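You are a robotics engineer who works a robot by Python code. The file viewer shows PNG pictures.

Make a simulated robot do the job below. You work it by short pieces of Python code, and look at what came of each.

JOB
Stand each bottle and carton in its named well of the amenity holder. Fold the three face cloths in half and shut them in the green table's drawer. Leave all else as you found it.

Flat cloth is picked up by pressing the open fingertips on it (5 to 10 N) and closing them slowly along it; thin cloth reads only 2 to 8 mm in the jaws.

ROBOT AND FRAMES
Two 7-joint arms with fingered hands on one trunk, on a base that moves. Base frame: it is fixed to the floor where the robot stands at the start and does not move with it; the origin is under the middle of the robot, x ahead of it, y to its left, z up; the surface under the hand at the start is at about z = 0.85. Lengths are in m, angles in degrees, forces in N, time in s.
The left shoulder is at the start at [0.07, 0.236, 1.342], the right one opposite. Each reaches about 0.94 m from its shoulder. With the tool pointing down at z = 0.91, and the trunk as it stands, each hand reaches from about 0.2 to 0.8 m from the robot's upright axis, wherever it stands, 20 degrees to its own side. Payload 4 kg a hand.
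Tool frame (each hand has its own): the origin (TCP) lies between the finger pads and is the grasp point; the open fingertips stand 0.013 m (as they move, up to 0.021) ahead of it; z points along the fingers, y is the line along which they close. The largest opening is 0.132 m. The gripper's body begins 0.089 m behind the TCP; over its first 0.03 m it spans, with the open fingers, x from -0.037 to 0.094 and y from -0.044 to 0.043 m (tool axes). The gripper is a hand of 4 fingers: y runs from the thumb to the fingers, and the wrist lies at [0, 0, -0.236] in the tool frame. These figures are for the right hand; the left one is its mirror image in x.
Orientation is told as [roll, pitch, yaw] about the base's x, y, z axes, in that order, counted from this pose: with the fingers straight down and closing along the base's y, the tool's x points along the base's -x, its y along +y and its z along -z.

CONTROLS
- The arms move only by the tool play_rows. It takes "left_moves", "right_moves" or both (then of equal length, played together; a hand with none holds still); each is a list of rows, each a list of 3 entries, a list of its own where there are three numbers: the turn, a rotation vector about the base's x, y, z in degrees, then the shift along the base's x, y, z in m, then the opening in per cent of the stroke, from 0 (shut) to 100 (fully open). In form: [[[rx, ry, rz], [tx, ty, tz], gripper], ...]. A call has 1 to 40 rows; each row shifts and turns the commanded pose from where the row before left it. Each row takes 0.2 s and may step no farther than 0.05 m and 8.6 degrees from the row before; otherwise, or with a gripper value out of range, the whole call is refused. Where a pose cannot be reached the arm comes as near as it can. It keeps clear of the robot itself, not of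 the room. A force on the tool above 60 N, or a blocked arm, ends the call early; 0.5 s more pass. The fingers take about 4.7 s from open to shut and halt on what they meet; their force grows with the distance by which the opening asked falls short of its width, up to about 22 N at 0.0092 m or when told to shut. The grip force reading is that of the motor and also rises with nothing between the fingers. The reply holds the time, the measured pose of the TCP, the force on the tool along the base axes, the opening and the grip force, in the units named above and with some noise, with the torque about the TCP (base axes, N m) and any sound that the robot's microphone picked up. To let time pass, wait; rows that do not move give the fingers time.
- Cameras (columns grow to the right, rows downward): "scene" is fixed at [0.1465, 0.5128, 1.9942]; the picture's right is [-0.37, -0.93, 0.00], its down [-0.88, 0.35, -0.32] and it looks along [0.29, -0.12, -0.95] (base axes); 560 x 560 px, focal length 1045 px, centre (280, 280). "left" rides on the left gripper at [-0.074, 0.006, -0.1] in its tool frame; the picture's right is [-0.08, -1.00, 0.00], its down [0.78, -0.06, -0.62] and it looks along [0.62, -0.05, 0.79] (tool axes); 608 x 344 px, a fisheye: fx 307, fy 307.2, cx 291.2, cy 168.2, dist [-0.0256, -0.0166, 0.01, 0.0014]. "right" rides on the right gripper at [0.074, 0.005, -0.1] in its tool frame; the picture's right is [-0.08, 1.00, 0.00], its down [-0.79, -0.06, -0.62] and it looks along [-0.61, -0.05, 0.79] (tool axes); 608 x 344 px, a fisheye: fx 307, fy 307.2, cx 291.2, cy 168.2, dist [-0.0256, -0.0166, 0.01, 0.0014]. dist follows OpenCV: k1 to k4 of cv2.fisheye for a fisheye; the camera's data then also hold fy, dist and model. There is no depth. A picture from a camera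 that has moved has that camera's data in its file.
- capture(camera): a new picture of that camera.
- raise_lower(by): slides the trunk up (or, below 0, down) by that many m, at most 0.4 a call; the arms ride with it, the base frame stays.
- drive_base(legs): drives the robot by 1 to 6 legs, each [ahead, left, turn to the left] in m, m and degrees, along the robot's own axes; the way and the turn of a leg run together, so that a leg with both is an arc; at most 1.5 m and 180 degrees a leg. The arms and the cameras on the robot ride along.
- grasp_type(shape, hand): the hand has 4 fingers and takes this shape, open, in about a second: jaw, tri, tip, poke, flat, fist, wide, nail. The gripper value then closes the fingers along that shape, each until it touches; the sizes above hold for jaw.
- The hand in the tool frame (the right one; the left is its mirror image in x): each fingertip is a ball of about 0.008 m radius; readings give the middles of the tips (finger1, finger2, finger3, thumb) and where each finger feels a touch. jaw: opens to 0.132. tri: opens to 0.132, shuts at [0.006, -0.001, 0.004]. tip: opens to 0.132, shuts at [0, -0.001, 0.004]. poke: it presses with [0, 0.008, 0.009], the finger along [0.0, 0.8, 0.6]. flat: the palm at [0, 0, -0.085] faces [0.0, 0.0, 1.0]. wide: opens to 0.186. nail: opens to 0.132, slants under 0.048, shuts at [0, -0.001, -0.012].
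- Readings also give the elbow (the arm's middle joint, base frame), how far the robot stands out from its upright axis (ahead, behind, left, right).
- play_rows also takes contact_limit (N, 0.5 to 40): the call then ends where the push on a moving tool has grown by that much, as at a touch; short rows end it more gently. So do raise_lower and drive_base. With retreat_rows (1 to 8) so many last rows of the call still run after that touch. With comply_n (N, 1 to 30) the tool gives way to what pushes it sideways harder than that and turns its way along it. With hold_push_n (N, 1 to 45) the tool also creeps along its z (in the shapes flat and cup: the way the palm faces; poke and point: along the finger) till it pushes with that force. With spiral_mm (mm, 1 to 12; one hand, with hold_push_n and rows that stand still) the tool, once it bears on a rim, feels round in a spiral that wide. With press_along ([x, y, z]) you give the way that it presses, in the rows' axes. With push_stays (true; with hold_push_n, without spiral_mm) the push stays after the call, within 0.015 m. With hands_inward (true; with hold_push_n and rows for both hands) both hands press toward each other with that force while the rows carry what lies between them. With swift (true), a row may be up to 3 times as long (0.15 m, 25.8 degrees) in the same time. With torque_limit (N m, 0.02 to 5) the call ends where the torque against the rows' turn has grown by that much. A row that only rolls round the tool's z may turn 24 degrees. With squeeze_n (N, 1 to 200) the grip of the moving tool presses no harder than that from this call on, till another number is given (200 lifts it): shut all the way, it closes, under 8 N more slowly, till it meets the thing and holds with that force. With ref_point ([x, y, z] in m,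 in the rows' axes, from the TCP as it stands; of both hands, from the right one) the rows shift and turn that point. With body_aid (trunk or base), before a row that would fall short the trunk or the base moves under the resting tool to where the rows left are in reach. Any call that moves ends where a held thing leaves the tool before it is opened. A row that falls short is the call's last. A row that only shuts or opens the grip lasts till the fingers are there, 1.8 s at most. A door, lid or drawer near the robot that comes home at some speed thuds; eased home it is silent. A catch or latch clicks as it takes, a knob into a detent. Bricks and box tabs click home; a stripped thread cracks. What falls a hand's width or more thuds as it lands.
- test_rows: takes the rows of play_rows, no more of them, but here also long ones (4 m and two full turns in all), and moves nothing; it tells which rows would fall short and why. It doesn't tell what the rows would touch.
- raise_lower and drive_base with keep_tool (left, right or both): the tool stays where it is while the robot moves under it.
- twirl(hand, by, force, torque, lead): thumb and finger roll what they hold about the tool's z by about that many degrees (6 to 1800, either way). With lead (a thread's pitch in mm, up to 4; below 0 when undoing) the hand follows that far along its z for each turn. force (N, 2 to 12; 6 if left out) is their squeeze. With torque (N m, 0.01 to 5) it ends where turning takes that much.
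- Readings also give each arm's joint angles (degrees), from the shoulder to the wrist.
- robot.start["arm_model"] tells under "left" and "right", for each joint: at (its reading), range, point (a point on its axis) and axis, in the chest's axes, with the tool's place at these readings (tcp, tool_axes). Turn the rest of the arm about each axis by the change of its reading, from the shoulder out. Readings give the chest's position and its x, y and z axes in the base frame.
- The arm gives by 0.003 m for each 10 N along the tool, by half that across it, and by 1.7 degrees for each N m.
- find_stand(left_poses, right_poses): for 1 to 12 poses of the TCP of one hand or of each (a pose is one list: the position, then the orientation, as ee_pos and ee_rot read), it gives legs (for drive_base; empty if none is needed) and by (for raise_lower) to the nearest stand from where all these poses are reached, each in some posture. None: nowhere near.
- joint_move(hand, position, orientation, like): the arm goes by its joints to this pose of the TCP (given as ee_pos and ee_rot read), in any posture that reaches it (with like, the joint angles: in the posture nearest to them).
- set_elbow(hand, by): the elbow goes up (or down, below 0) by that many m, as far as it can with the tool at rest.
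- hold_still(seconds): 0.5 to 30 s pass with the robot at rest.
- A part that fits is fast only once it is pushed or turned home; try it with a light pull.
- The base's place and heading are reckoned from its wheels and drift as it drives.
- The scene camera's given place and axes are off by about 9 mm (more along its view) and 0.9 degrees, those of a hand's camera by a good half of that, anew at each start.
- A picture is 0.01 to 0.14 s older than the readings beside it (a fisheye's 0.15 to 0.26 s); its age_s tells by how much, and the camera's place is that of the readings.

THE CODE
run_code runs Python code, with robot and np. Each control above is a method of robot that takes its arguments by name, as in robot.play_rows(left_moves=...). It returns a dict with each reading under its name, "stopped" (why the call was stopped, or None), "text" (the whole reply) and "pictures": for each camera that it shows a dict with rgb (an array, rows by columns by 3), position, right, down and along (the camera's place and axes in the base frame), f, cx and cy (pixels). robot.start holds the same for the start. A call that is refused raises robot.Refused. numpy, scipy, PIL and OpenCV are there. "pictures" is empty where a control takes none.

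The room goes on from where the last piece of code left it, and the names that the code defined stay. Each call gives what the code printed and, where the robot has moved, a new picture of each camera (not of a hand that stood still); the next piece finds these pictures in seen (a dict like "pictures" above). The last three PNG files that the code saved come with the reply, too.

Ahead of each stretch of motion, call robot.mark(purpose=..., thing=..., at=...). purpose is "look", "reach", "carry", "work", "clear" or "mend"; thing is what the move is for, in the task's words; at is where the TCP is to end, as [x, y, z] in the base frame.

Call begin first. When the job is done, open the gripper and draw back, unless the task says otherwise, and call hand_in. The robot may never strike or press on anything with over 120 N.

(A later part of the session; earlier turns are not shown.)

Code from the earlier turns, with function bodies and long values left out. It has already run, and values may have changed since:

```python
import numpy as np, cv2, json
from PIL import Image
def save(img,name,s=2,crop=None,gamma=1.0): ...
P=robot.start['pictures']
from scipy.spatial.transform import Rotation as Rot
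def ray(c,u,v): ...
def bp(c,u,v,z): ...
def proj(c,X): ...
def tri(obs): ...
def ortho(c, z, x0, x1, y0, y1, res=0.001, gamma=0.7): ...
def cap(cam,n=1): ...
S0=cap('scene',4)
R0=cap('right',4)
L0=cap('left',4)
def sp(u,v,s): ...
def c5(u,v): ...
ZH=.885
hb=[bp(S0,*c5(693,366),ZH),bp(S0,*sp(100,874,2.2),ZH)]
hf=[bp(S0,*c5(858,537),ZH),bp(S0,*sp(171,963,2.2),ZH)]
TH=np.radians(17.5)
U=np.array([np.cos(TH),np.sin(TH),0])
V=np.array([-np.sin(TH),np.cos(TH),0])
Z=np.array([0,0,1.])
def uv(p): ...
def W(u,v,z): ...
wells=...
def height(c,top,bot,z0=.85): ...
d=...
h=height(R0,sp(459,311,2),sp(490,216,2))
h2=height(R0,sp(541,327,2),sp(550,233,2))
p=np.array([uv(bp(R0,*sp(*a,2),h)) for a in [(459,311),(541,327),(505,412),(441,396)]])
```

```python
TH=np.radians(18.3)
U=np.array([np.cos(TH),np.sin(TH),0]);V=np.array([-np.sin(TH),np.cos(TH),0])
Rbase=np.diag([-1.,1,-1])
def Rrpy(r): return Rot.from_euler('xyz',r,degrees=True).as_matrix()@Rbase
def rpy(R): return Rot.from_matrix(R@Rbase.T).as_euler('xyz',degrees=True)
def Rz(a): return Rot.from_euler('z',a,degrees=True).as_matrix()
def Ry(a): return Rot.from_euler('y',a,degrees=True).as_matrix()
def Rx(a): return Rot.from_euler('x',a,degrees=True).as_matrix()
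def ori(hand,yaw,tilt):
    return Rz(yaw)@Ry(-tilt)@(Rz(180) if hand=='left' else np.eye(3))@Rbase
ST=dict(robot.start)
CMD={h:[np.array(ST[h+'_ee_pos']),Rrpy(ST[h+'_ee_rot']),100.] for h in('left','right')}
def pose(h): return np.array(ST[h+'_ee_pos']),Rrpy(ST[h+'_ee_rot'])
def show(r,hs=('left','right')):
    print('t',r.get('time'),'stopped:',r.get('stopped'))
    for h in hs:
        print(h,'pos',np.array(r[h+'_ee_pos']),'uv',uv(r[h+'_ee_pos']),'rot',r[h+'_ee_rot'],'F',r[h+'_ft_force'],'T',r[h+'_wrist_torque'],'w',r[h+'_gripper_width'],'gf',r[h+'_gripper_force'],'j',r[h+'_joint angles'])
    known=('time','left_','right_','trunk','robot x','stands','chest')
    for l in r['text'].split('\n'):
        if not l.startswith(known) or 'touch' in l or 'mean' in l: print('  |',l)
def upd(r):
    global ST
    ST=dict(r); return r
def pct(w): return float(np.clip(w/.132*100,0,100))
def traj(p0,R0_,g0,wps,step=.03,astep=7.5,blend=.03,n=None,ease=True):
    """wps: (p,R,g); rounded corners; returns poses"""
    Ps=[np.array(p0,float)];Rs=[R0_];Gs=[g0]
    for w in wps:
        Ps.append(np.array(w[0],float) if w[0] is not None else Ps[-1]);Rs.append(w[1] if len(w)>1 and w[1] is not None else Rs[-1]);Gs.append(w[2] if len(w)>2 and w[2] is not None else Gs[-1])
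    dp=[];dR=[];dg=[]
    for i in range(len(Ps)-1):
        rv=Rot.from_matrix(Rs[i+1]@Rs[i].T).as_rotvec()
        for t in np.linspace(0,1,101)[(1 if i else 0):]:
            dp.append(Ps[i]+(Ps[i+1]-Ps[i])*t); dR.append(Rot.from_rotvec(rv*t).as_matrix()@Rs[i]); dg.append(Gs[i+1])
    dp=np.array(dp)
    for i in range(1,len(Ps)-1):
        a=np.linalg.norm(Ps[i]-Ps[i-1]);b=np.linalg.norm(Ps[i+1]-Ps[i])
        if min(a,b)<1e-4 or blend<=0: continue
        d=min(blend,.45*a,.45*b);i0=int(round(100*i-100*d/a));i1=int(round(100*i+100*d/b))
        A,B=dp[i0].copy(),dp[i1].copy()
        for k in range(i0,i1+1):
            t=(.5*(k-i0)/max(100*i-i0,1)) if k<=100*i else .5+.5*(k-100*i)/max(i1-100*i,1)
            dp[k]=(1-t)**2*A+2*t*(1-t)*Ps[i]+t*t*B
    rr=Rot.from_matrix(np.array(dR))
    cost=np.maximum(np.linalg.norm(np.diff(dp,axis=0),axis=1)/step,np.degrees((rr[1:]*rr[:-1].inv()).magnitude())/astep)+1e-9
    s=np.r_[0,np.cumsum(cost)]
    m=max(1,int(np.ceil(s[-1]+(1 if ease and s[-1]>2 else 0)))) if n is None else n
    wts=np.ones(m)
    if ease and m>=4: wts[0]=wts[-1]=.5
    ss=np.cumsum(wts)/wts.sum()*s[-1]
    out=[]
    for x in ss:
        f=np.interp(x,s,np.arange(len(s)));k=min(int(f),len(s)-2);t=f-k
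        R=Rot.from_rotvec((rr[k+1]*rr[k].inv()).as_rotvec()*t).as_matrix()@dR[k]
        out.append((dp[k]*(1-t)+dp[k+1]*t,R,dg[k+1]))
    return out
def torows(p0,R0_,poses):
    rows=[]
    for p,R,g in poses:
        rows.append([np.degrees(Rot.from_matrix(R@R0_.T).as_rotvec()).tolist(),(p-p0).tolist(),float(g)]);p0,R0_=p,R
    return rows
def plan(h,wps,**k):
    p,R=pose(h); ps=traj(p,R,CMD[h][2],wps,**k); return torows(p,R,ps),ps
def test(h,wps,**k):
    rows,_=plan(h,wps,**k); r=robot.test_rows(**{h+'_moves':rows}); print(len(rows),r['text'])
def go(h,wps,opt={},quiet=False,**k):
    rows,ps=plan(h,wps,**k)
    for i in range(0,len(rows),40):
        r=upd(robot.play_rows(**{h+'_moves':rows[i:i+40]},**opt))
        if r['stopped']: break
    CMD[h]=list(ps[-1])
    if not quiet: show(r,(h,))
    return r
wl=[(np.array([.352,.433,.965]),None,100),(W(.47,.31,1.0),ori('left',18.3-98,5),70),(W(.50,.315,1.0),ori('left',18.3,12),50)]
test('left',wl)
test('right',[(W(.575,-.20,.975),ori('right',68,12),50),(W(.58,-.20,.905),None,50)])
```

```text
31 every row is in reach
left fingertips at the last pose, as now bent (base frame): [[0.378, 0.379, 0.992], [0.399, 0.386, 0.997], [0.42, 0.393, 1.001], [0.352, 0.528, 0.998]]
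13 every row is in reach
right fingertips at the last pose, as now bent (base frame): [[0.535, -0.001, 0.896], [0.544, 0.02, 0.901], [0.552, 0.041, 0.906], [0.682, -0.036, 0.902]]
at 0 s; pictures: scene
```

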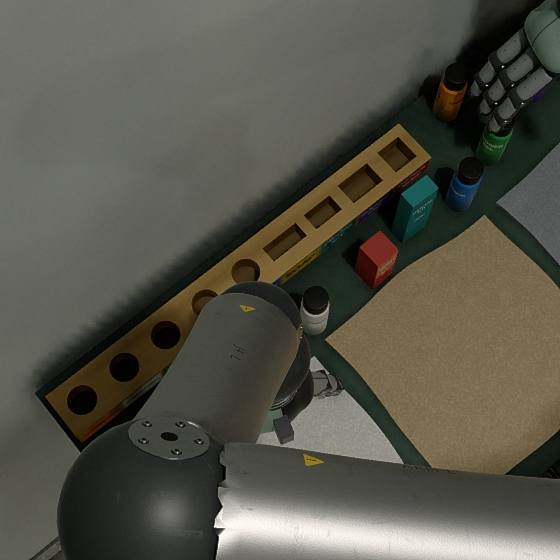

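```python
robot.mark(purpose='reach',thing='soap carton',at=W(.50,.315,1.0).tolist())
r=go('left',wl,astep=8.3)
L1=cap('left',4);S1=cap('scene',4)
save(L1,'l.png',2.5,gamma=.7)
save(S1,'s.png',2.2,gamma=.7)
```

```text
t 6.2 stopped: None
left pos [0.3759 0.4558 0.9999] uv [0.5    0.3147 0.9999] rot [0.2, 11.9, -161.9] F [-0.2, 0.2, -0.4] T [-0.04, -0.03, -0.01] w 0.0655 gf 0.0 j [6.7, 103.3, -23.9, 130.3, -61.5, -10.3, 54.1]
  | left joints allow a turn about the tool's z of: [230.0, -120.0]
at 6 s; pictures: scene, left, l.png, s.png
```

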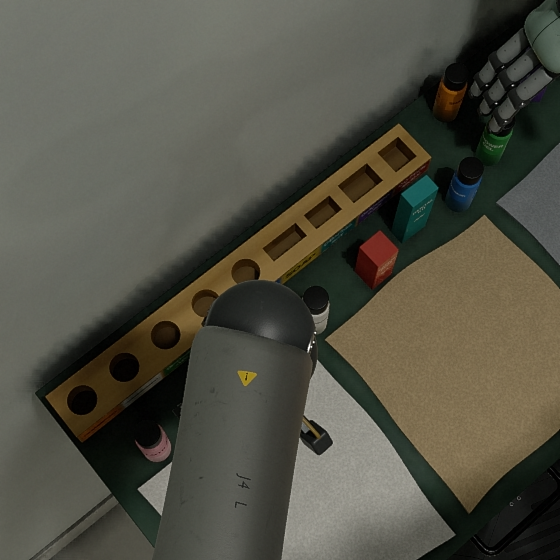

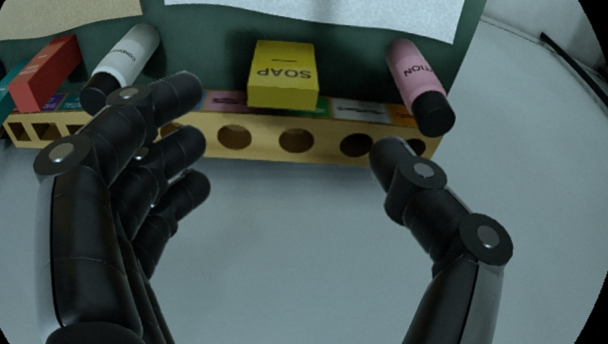

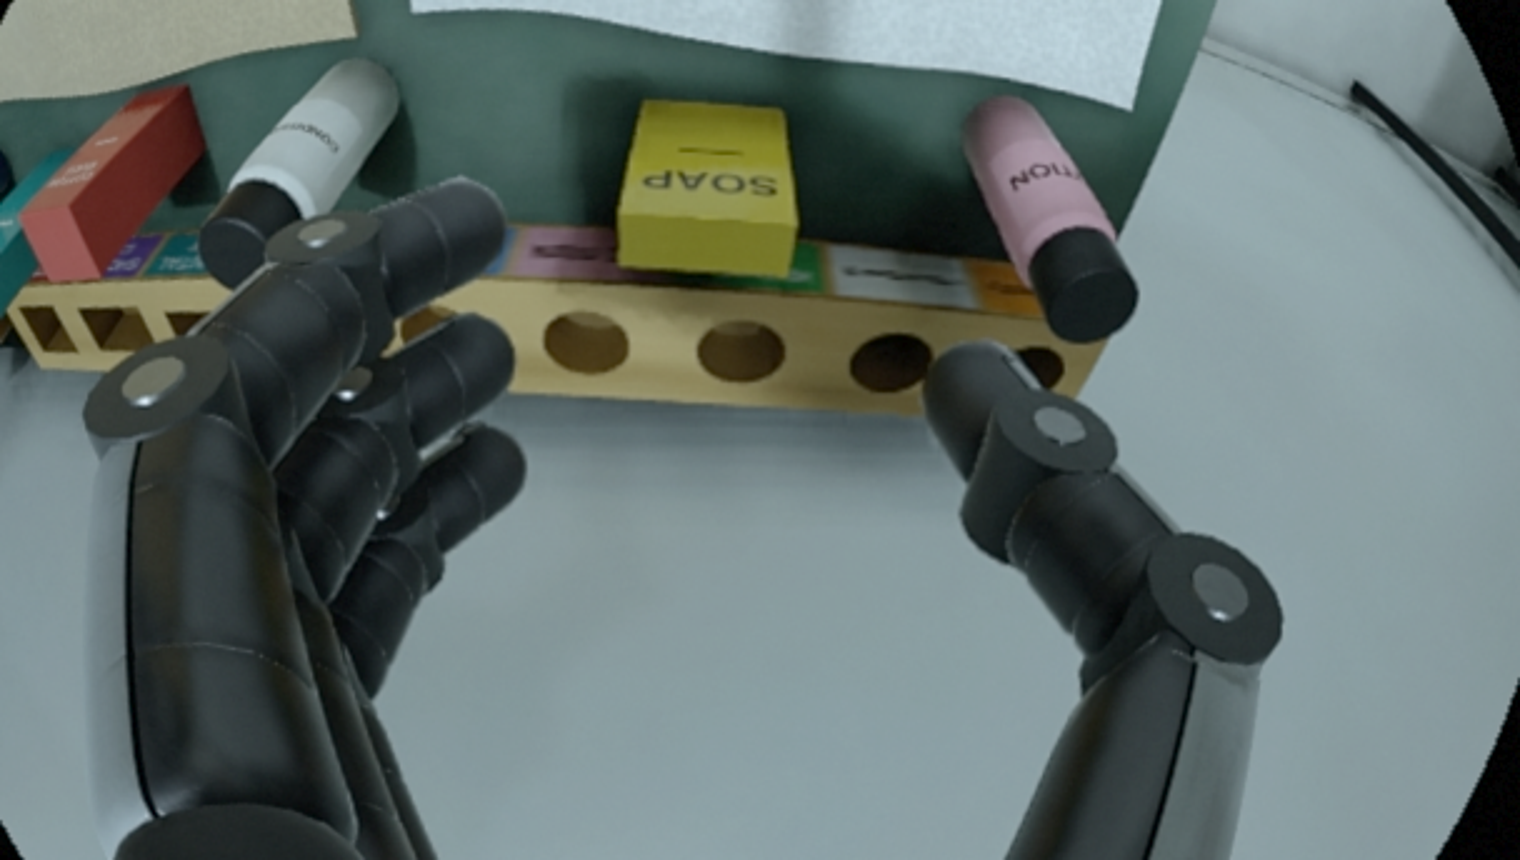

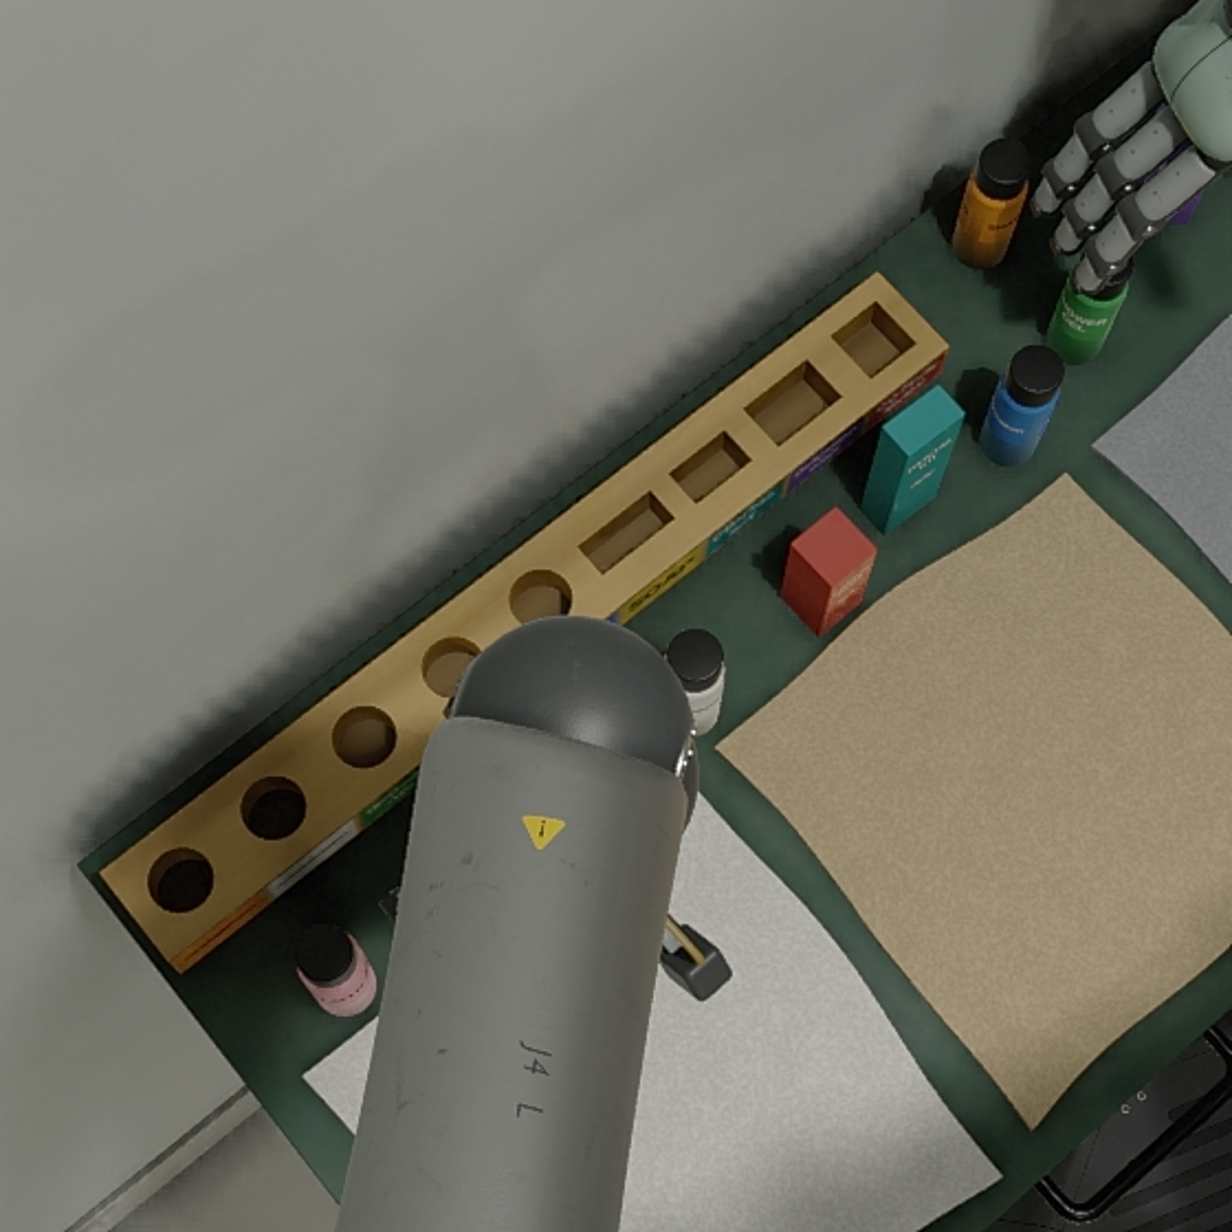

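```python
def totool(c,h,p,R):
    c=dict(c); c['position']=R.T@(np.array(c['position'])-p)
    for k in('right','down','along'): c[k]=R.T@np.array(c[k])
    return c
p,R=pose('left'); Lt=totool(L1,'left',p,R); print(Lt['position'],Lt['right'],Lt['down'],Lt['along'])
print(ST['left_fingertips'])
def onx(c,u,v,x):
    d=ray(c,u,v);p=c['position'];return p+d*(x-p[0])/d[0]
for n,q,x in [('dip',(322,235),-.032),('pip',(152,380),-.033),('tdip',(1058,425),-.010),('tpip',(1219,591),-.011)]:
    print(n,onx(Lt,*sp(*q,2.5),x))
def draw(c,pts=(),lines=(),s=3,crop=None,gamma=.7,name='d.png',rot=False):
    a=np.array(c['rgb']); x0,y0=(crop[:2] if crop else (0,0))
    if crop:a=a[crop[1]:crop[3],crop[0]:crop[2]]
    a=(255*(a/255.)**gamma).astype(np.uint8)
    a=cv2.resize(a,None,fx=s,fy=s,interpolation=cv2.INTER_CUBIC)
    f=lambda q:((q-[x0,y0]+.5)*s-.5)
    for X in pts:
        q=f(proj(c,X)[0]); cv2.drawMarker(a,(int(round(q[0])),int(round(q[1]))),(255,0,0),cv2.MARKER_CROSS,9,1)
    for L in lines:
        col=(255,0,0)
        if isinstance(L,tuple): L,col=L
        q=f(proj(c,L)); 
        if (q>-500*s).all(): cv2.polylines(a,[np.round(q*16).astype(np.int32)],False,col,1,cv2.LINE_AA,4)
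    if rot:a=a[::-1,::-1]
    Image.fromarray(np.ascontiguousarray(a)).save(name)
def ballring(c,X,r):
    d=X-c['position'];D=np.linalg.norm(d);d/=D;a=np.cross(d,[0,0,1]);a/=np.linalg.norm(a);b=np.cross(d,a)
    t=np.linspace(0,2*np.pi,41)[:,None]; rr=r*np.sqrt(1-(r/D)**2)
    return X-d*r*r/D+rr*(np.cos(t)*a+np.sin(t)*b)
draw(Lt,lines=[ballring(Lt,np.array(x),.008) for x in ST['left_fingertips']],s=5,crop=(140,50,430,240),gamma=.5)
a=L1['rgb'][60:180,0:470][::-1,::-1]; save(a,'l.png',3.3,gamma=.7)
save(S1,'s.png',8,crop=(420,420,560,560),gamma=.45)
```

```text
[-0.0739  0.0058 -0.1011] [-0.0798 -0.9968  0.0017] [ 0.7853 -0.0638 -0.6159] [ 0.614  -0.0478  0.7879]
[[-0.0226, 0.0415, 0.0046], [-0.0001, 0.0411, 0.0049], [0.0233, 0.0408, 0.0049], [-0.0003, -0.0435, 0.004]]
dip [-0.032   0.0601 -0.0107]
pip [-0.033   0.0647 -0.0478]
tdip [-0.01   -0.05   -0.0147]
tpip [-0.011  -0.0632 -0.0496]
at 6 s; pictures: d.png, l.png, s.png
```

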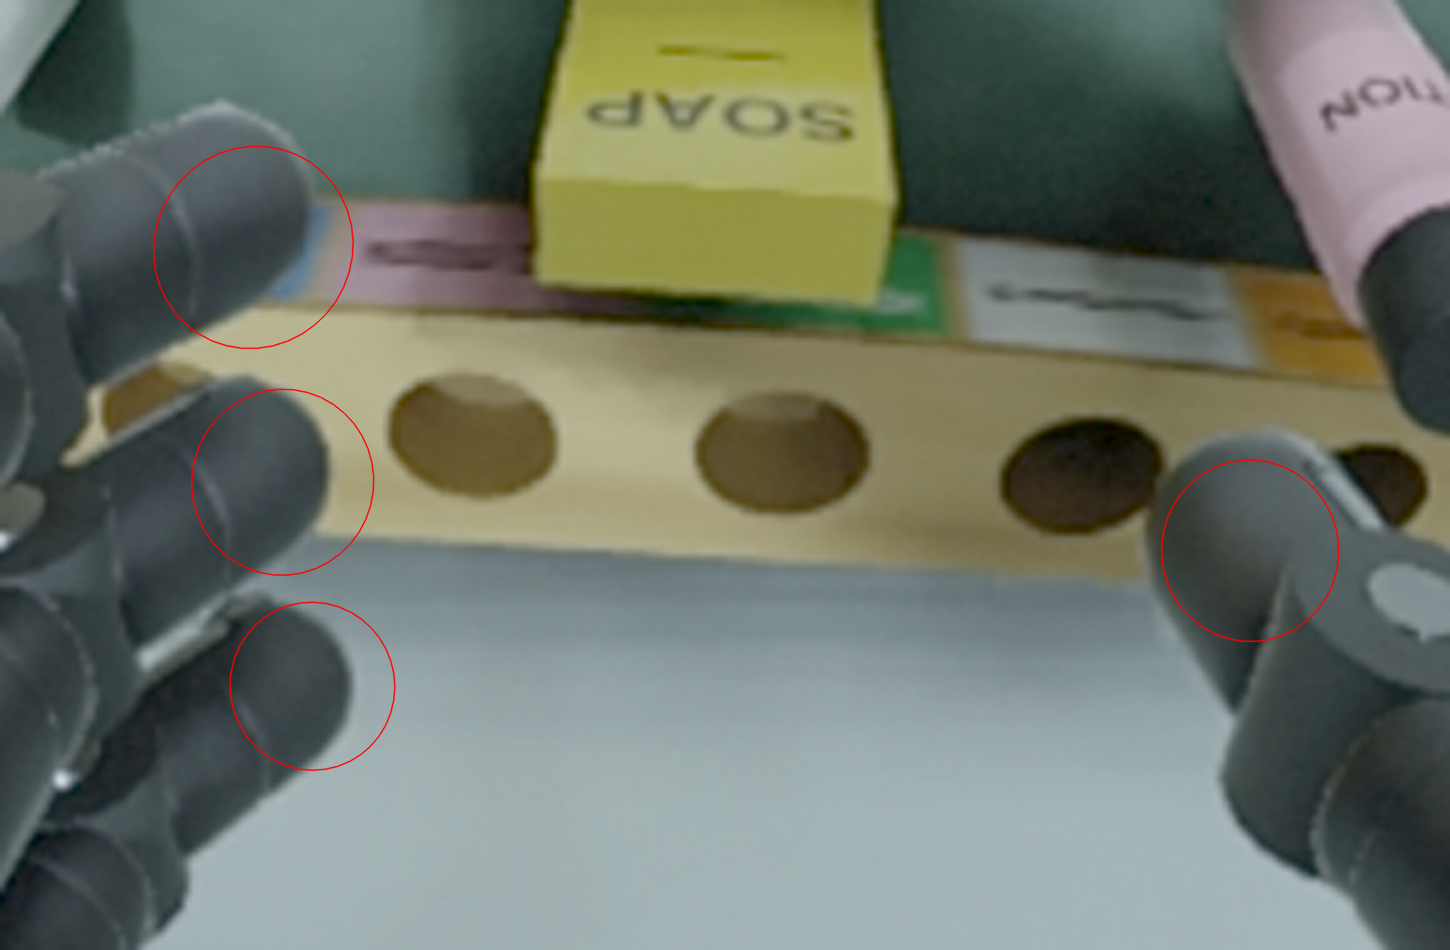

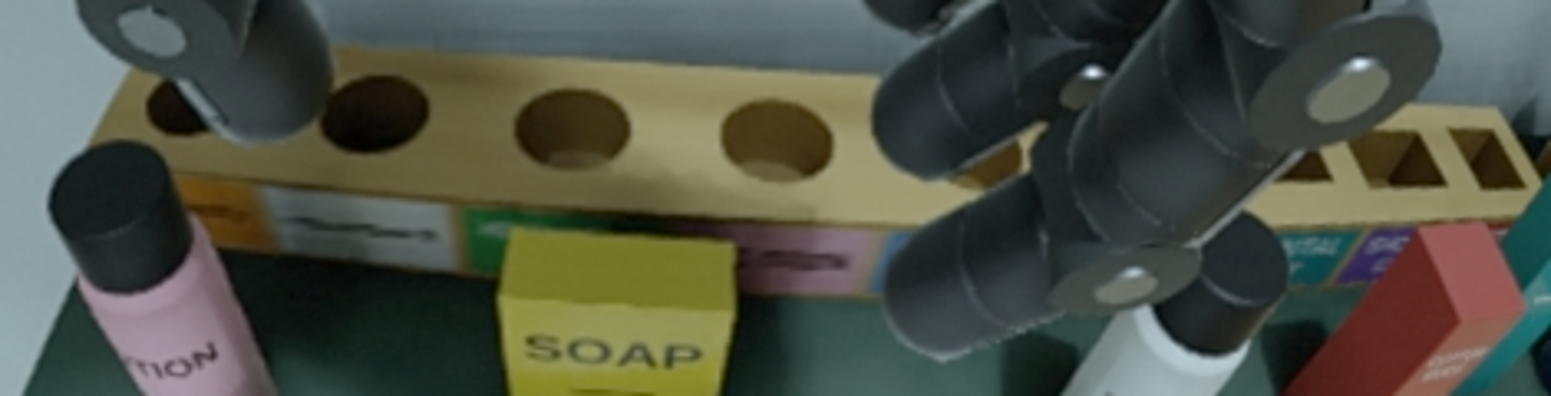

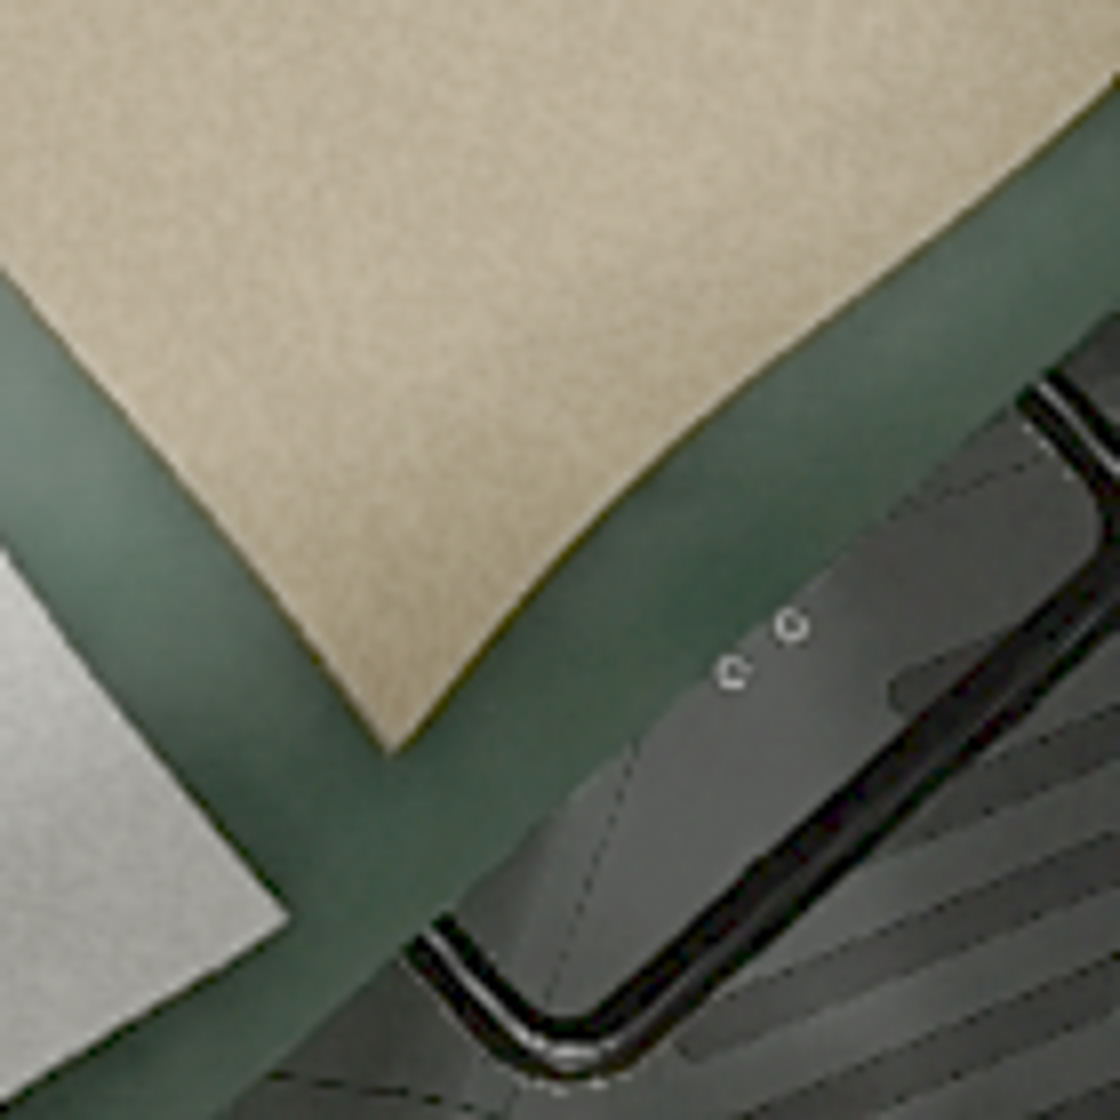

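```python
from scipy.optimize import least_squares
from scipy.ndimage import map_coordinates, gaussian_filter1d
def pert(c,x):
    """x: shift (mm) and turn (deg) in camera axes"""
    c=dict(c); A=np.stack([c['right'],c['down'],c['along']],1)
    u_,_,vt=np.linalg.svd(A);A=u_@vt
    c['position']=np.array(c['position'])+A@np.array(x[:3])*1e-3
    B=A@Rot.from_rotvec(np.radians(x[3:6])).as_matrix()
    c['right'],c['down'],c['along']=B.T; return c
def seg(a,b,n,m=.12):
    a=np.array(a);b=np.array(b);t=np.linspace(m,1-m,n)[:,None]; d=(b-a)/np.linalg.norm(b-a)
    return a+(b-a)*t,np.tile(d,(n,1))
def circ(c,r,n,a0=0,a1=360):
    t=np.radians(np.linspace(a0,a1,n,endpoint=(a1-a0<360)))[:,None]
    return c+r*(np.cos(t)*[1,0,0]+np.sin(t)*[0,1,0]),-np.sin(t)*[1,0,0]+np.cos(t)*[0,1,0]
def cat(L): return np.vstack([a for a,b in L]),np.vstack([b for a,b in L])
NAMES=['red','purple','teal','soap','blue','pink','green','white','orange']
# holder frame: origin middle of top; x to wall, y along
HG=dict(pitch=.0568,r=.016,len=.511,dep=.0577,h=.034,red=(.032,.032),purple=(.028,.0445),teal=(.0218,.038),soap=(.0198,.049))
def hframe(hp): return np.array([hp[0],hp[1],hp[2]]),Rz(hp[3])
def wellc(hp,n,G=None):
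    G=G or HG;o,R=hframe(hp); return o+R@[0,(NAMES.index(n)-4)*G['pitch'],0]
def rectc(cx,cy,a,b,z=0): return [np.array([cx+sx*a/2,cy+sy*b/2,z]) for sx,sy in[(-1,-1),(1,-1),(1,1),(-1,1)]]
def hmodel(hp,G=None):
    """edges run counter-clockwise seen from above; kind 0 well,1 outline top,2 bottom front"""
    G=G or HG;L=[];K=[]
    for i,n in enumerate(NAMES):
        y=(i-4)*G['pitch']
        if i<4:
            q=rectc(0,y,*G[n])
            for j in range(4): L.append(seg(q[j],q[(j+1)%4],6,.2));K+=[i]*6
        else: L.append(circ(np.array([0,y,0]),G['r'],28));K+=[i]*28
    q=rectc(0,0,G['dep'],G['len'])
    for j,(n) in enumerate([6,50,6]):
        L.append(seg(q[j],q[(j+1)%4],n,.03 if n>10 else .15));K+=[10+j]*n
    X,T=cat(L);o,R=hframe(hp)
    return X@R.T+o,T@R.T,np.array(K)
def profiles(c,X,T,rng):
    q=proj(c,X);t=proj(c,X+T*1e-4)-q;t/=np.linalg.norm(t,axis=1)[:,None]+1e-12;n=np.stack([t[:,1],-t[:,0]],1)
    s=np.arange(-rng-3,rng+3.01,.25); im=c['rgb'].astype(np.float32)
    pr=0
    for dt in(-.8,0,.8):
        pp=q[:,None,:]+s[None,:,None]*n[:,None,:]+dt*t[:,None,:]
        pr=pr+np.stack([map_coordinates(im[...,k],[pp[...,1],pp[...,0]],order=1,mode='nearest') for k in range(3)],-1)/3
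    H,Wd=im.shape[:2]; ok=(q[:,0]>3)&(q[:,0]<Wd-4)&(q[:,1]>3)&(q[:,1]<H-4)
    return q,n,s,pr,ok
def pick(q,n,s,score,ok,rng,thr):
    w=np.exp(-.5*(s/(rng*1.0))**2)*(np.abs(s)<=rng)
    k=np.argmax(score*w,1); i=np.arange(len(k))
    for _ in range(6):
        k=np.clip(k,1,len(s)-2); k=k+(score[i,k+1]>score[i,k])*1-(score[i,k-1]>score[i,k])*1
    k=np.clip(k,1,len(s)-2)
    a,b,c_=score[i,k-1],score[i,k],score[i,k+1]
    off=s[k]+.25*np.clip(.5*(a-c_)/(a-2*b+c_-1e-9),-1,1)
    return q+n*off[:,None],n,ok&(b>thr)&(np.abs(off)<=rng),k
def woodness(p,c):
    p=p/c.get('wb',np.ones(3)); return (p[...,0]-p[...,2])/(p.sum(-1)+15)
def hedges(c,X,T,K,rng):
    q,n,s,pr,ok=profiles(c,X,T,rng)
    # n points to the inside of ccw loops
    g=gaussian_filter1d(pr,2.5,axis=1,order=1)*4
    lum=g[...,0]*.6+g[...,1]*.4
    wd=gaussian_filter1d(pr[...,0]-pr[...,2],2.5,axis=1,order=1)*4
    sc=np.where((K<10)[:,None],-lum,.5*lum+wd)
    e,n,good,k=pick(q,n,s,sc,ok,rng,3.)
    i=np.arange(len(k)); ins=pr[i,np.clip(k+9,0,len(s)-1)];out=pr[i,np.clip(k-9,0,len(s)-1)]
    top=np.where((K<10)[:,None],out,ins)
    wt=woodness(top,c); tt=top/c.get('wb',np.ones(3))
    good&=(wt>.09)&(wt<.33)&(tt[:,1]>.68*tt[:,0])&(tt[:,1]<.93*tt[:,0])
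    ii=ins/c.get('wb',np.ones(3))
    good&=(K>=10)|((woodness(ins,c)>.04)&(ii[:,1]<1.0*ii[:,0]+2))
    return e,n,good
def wb(c,h):
    c['wb']={'scene':np.array([1,1,.97]),'left':np.array([.87,1.0,1.05]),'right':np.array([1,1,.97])}[h]; return c
for c,h in[(S0,'scene'),(S1,'scene'),(L1,'left'),(R0,'right')]: wb(c,h)
o=(hb[0]+hb[1]+hf[0]+hf[1])/4
hpS=np.array([*o,18.3])
def G_from(x): return dict(pitch=x[0],r=x[1],len=x[2],dep=x[3],h=.034,red=(x[4],x[5]),purple=(x[6],x[7]),teal=(x[8],x[9]),soap=(x[10],x[11]))
x=np.r_[hpS[[0,1,3]],.0568,.016,.511,.0577,.032,.032,.028,.0445,.0218,.038,.0198,.049]
for rng in(2.5,1.5,1.2):
    f=lambda x:hmodel([x[0],x[1],ZH,x[2]],G_from(x[3:]))
    X,T,K=f(x);e,n,good=hedges(S1,X,T,K,rng)
    res=least_squares(lambda x:((proj(S1,f(x)[0])-e)*n).sum(1)[good],x,loss='soft_l1',f_scale=.2,x_scale=np.r_[.001,.001,.1,[.001]*12]);x=res.x
    print(good.sum(),len(good),np.std(res.fun))
print(x[:3],x[3:]*1000)
def drawe(c,e,good,X,s=3,crop=None,gamma=.7,name='e.png'):
    a=np.array(c['rgb']); x0,y0=(crop[:2] if crop else (0,0))
    if crop:a=a[crop[1]:crop[3],crop[0]:crop[2]]
    a=(255*(a/255.)**gamma).astype(np.uint8); a=cv2.resize(a,None,fx=s,fy=s,interpolation=cv2.INTER_CUBIC)
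    f=lambda q:np.round(((q-[x0,y0]+.5)*s-.5)).astype(int)
    for q in f(proj(c,X)): cv2.circle(a,tuple(map(int,q)),1,(255,0,0),-1)
    for q in f(e[good]): cv2.circle(a,tuple(map(int,q)),1,(0,255,0),-1)
    Image.fromarray(a).save(name)
drawe(S1,e,good,f(x)[0],3.3,(20,110,450,460))
print(L1['rgb'][155,265],L1['rgb'][5,330],S1['rgb'][350,130],S1['rgb'][480,350])
```

```text
267 298 0.07540584027914529
269 298 0.07121366562963993
268 298 0.07071765567977543
[ 0.5121  0.4099 18.1351] [ 56.7989  16.1776 511.8053  57.5738  32.521   32.4075  28.4614  44.5333  22.3301  38.4217  20.3307  48.6616]
[116 110  68] [120 141 148] [52 37 11] [155 153 144]
at 6 s; pictures: e.png
```

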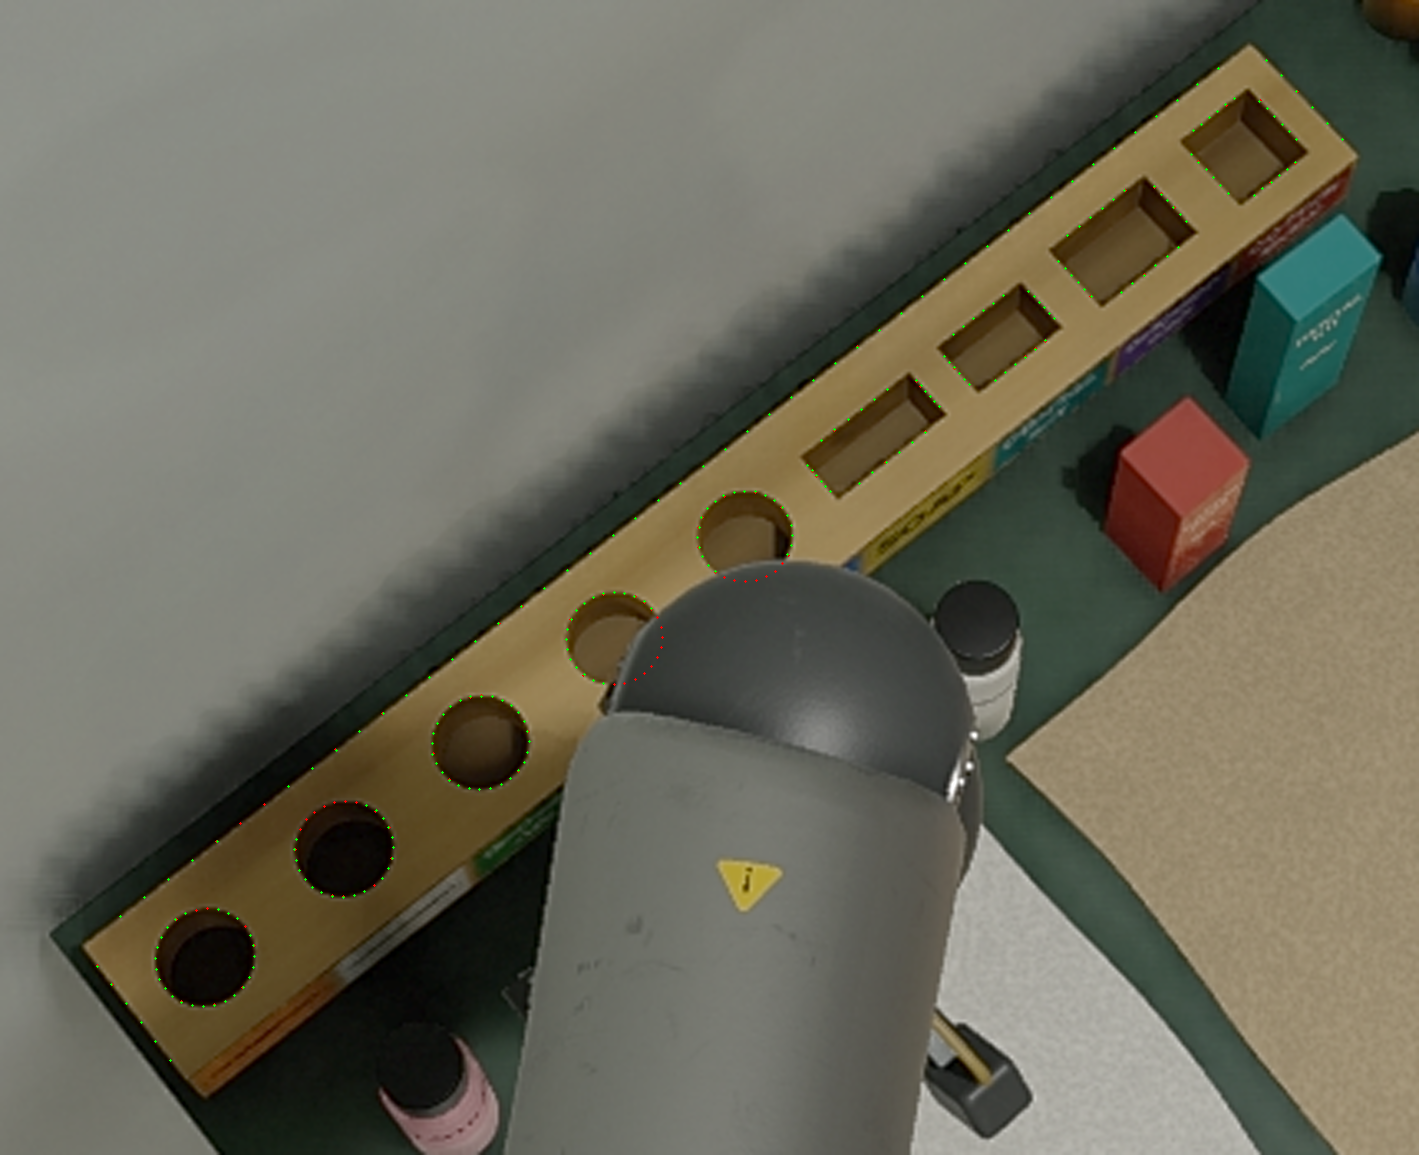

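```python
hpS=np.array([x[0],x[1],ZH,x[2]])
HG=dict(pitch=.0568,r=.0162,len=.5116,dep=.0576,h=.035,red=(.0324,.0324),purple=(.0284,.0444),teal=(.0224,.0384),soap=(.0204,.0484))
def fitcam(c,hp,x0=None,rngs=(6,4,2.5,1.5,1.5),prior=(8,8,8,1,1,1),sel=None,verbose=True):
    x=np.zeros(6) if x0 is None else np.array(x0,float); xp=x.copy()
    X,T,K=hmodel(hp)
    for rng in rngs:
        e,n,good=hedges(pert(c,x),X,T,K,rng)
        if sel is not None: good&=sel(X,K)
        f=lambda x:np.r_[((proj(pert(c,x),X[good])-e[good])*n[good]).sum(1),.3*(x-xp)/prior]
        res=least_squares(f,x,loss='cauchy',f_scale=max(.25,rng/6));x=res.x
    r=res.fun[:-6]; 
    if verbose: print('cam',x,'n',good.sum(),'inl',(abs(r)<.5).sum(),'med',np.median(abs(r)))
    g=good.copy(); g[good]=abs(r)<.6
    return x,(e,n,g),X
def pnp(c,Xs,qs,prior=(8,8,8,1,1,1)):
    f=lambda x:np.r_[(proj(pert(c,x),np.array(Xs))-np.array(qs)).ravel(),x/prior]
    r=least_squares(f,np.zeros(6));print('pnp',r.x,np.abs(r.fun[:-6]).max());return r.x
x0=pnp(L1,[wellc(hpS,n) for n in('pink','green','white','red','purple')],[sp(*q,2.5) for q in[(586,342),(741,351),(891,362),(50,328),(115,329)]])
xL1,ed,X=fitcam(L1,hpS,x0,rngs=(3,2,1.5,1.5))
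drawe(pert(L1,xL1),ed[0],ed[2],X,3.3,(0,60,470,200),name='e.png')
o,Rh=hframe(hpS)
x0=pnp(R0,[o+Rh@[-HG['dep']/2,-HG['len']/2,0],wellc(hpS,'purple'),wellc(hpS,'teal')],[sp(932,160,2),sp(1088,184,2),sp(1163,163,2)])
xR0,ed,X=fitcam(R0,hpS,x0,rngs=(3,2,1.5,1.5))
drawe(pert(R0,xR0),ed[0],ed[2],X,6,(420,20,608,160),name='e2.png')
p,R=np.array(robot.start['right_ee_pos']),Rrpy(robot.start['right_ee_rot']); Rt=totool(R0,'right',p,R)
draw(Rt,lines=[ballring(Rt,np.array(x),.008) for x in robot.start['right_fingertips']],s=3.6,crop=(90,60,500,240),gamma=.45)
```

```text
pnp [11.3236  6.6633  8.9642 -0.5912  1.0837  0.352 ] 1.0684633747541596
cam [11.2462  6.7158  9.1578 -0.4611  1.1095  0.3544] n 188 inl 178 med 0.1010756526521273
pnp [ 3.0565  6.4461  2.6116 -0.5361  0.4031 -1.6575] 0.7773967154501378
cam [ 7.2336  2.5572  3.0027 -0.4354 -0.3665 -0.6944] n 75 inl 73 med 0.16314750100579614
at 6 s; pictures: e.png, e2.png, d.png
```

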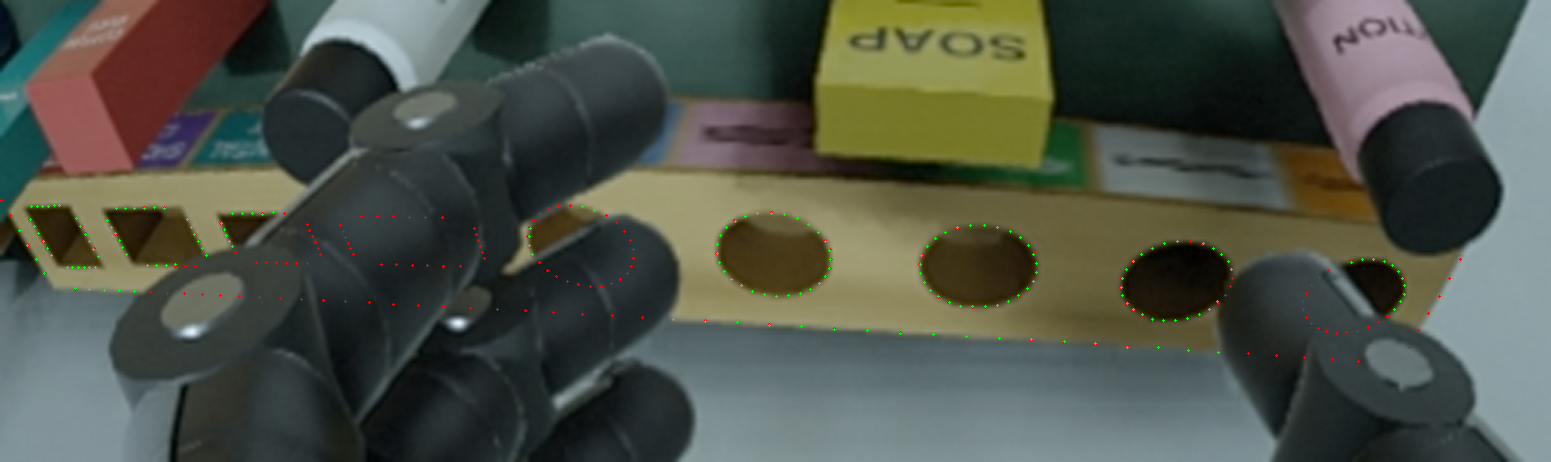

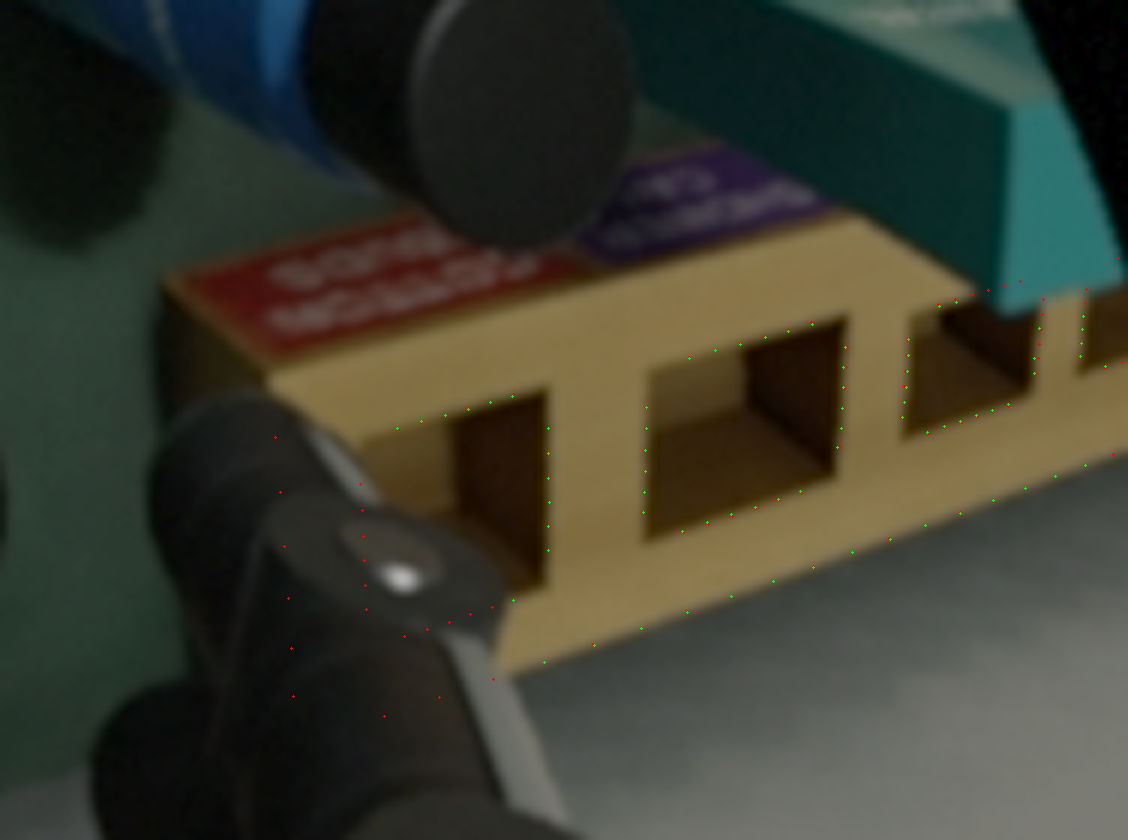

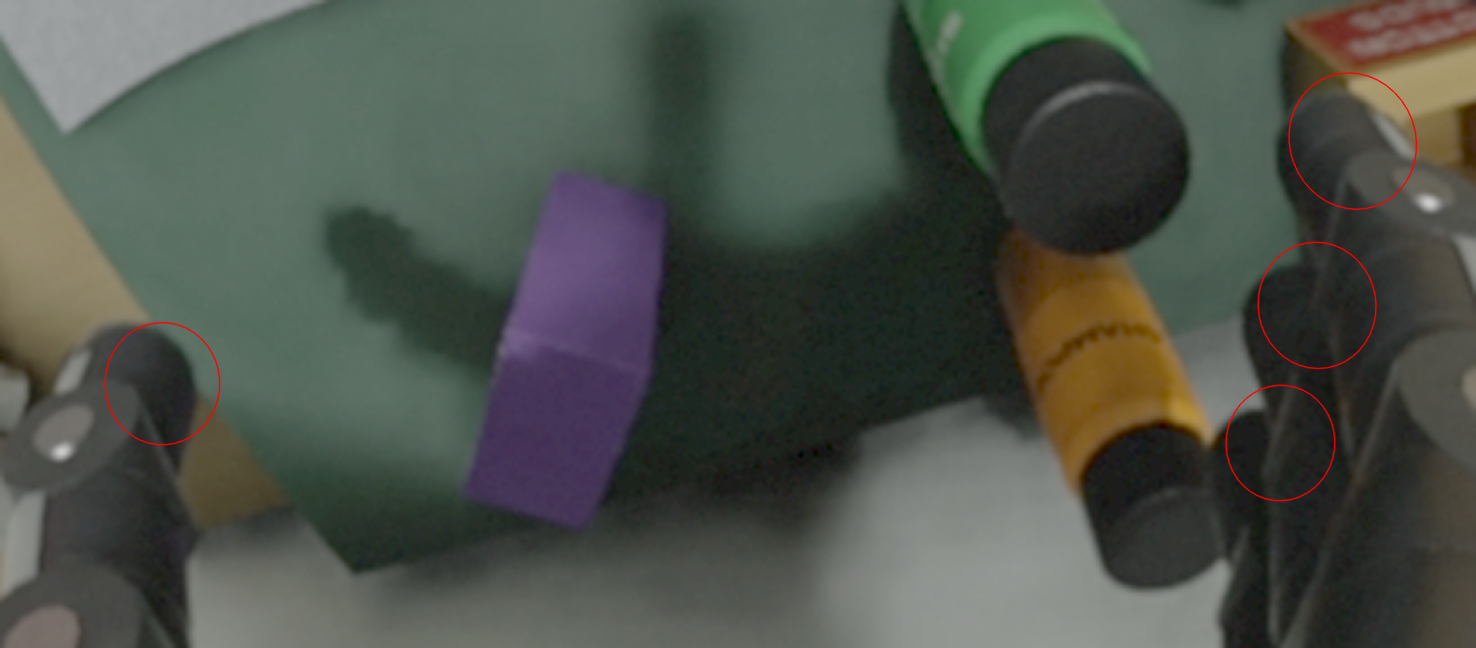

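```python
TR=[.0082,.0082,.0082,.0094]
def tipsn(st,h):
    t=np.array(st[h+'_fingertips']).copy()
    return t
def raydist(c,q,X):
    d=ray(c,*q);w=X-c['position'];return np.linalg.norm(w-d*(w@d))
def ctool(c,h,st): return totool(c,h,np.array(st[h+'_ee_pos']),Rrpy(st[h+'_ee_rot']))
def nomcam(c,h):
    c=dict(c)
    src={'left':ctool(L0,'left',robot.start),'right':ctool(R0,'right',robot.start)}[h]
    for k in('position','right','down','along'): c[k]=NOM[h][k]
    return c
a=ctool(L0,'left',robot.start);b=ctool(R0,'right',robot.start)
for c in(a,Lt,b): print(c['position'],c['right'],c['down'],c['along'])
save(L0,'l.png',7,crop=(70,70,190,200),gamma=.5)
save(L0,'l2.png',7,crop=(410,120,510,200),gamma=.5)
```

```text
[-0.0733  0.0058 -0.1011] [-0.0792 -0.9968 -0.0024] [ 0.7843 -0.0609 -0.6175] [ 0.6154 -0.0508  0.7866]
[-0.0739  0.0058 -0.1011] [-0.0798 -0.9968  0.0017] [ 0.7853 -0.0638 -0.6159] [ 0.614  -0.0478  0.7879]
[ 0.0741  0.0045 -0.0999] [-0.0767  0.997   0.0028] [-0.7856 -0.0587 -0.616 ] [-0.614  -0.0495  0.7878]
at 6 s; pictures: l.png, l2.png
```

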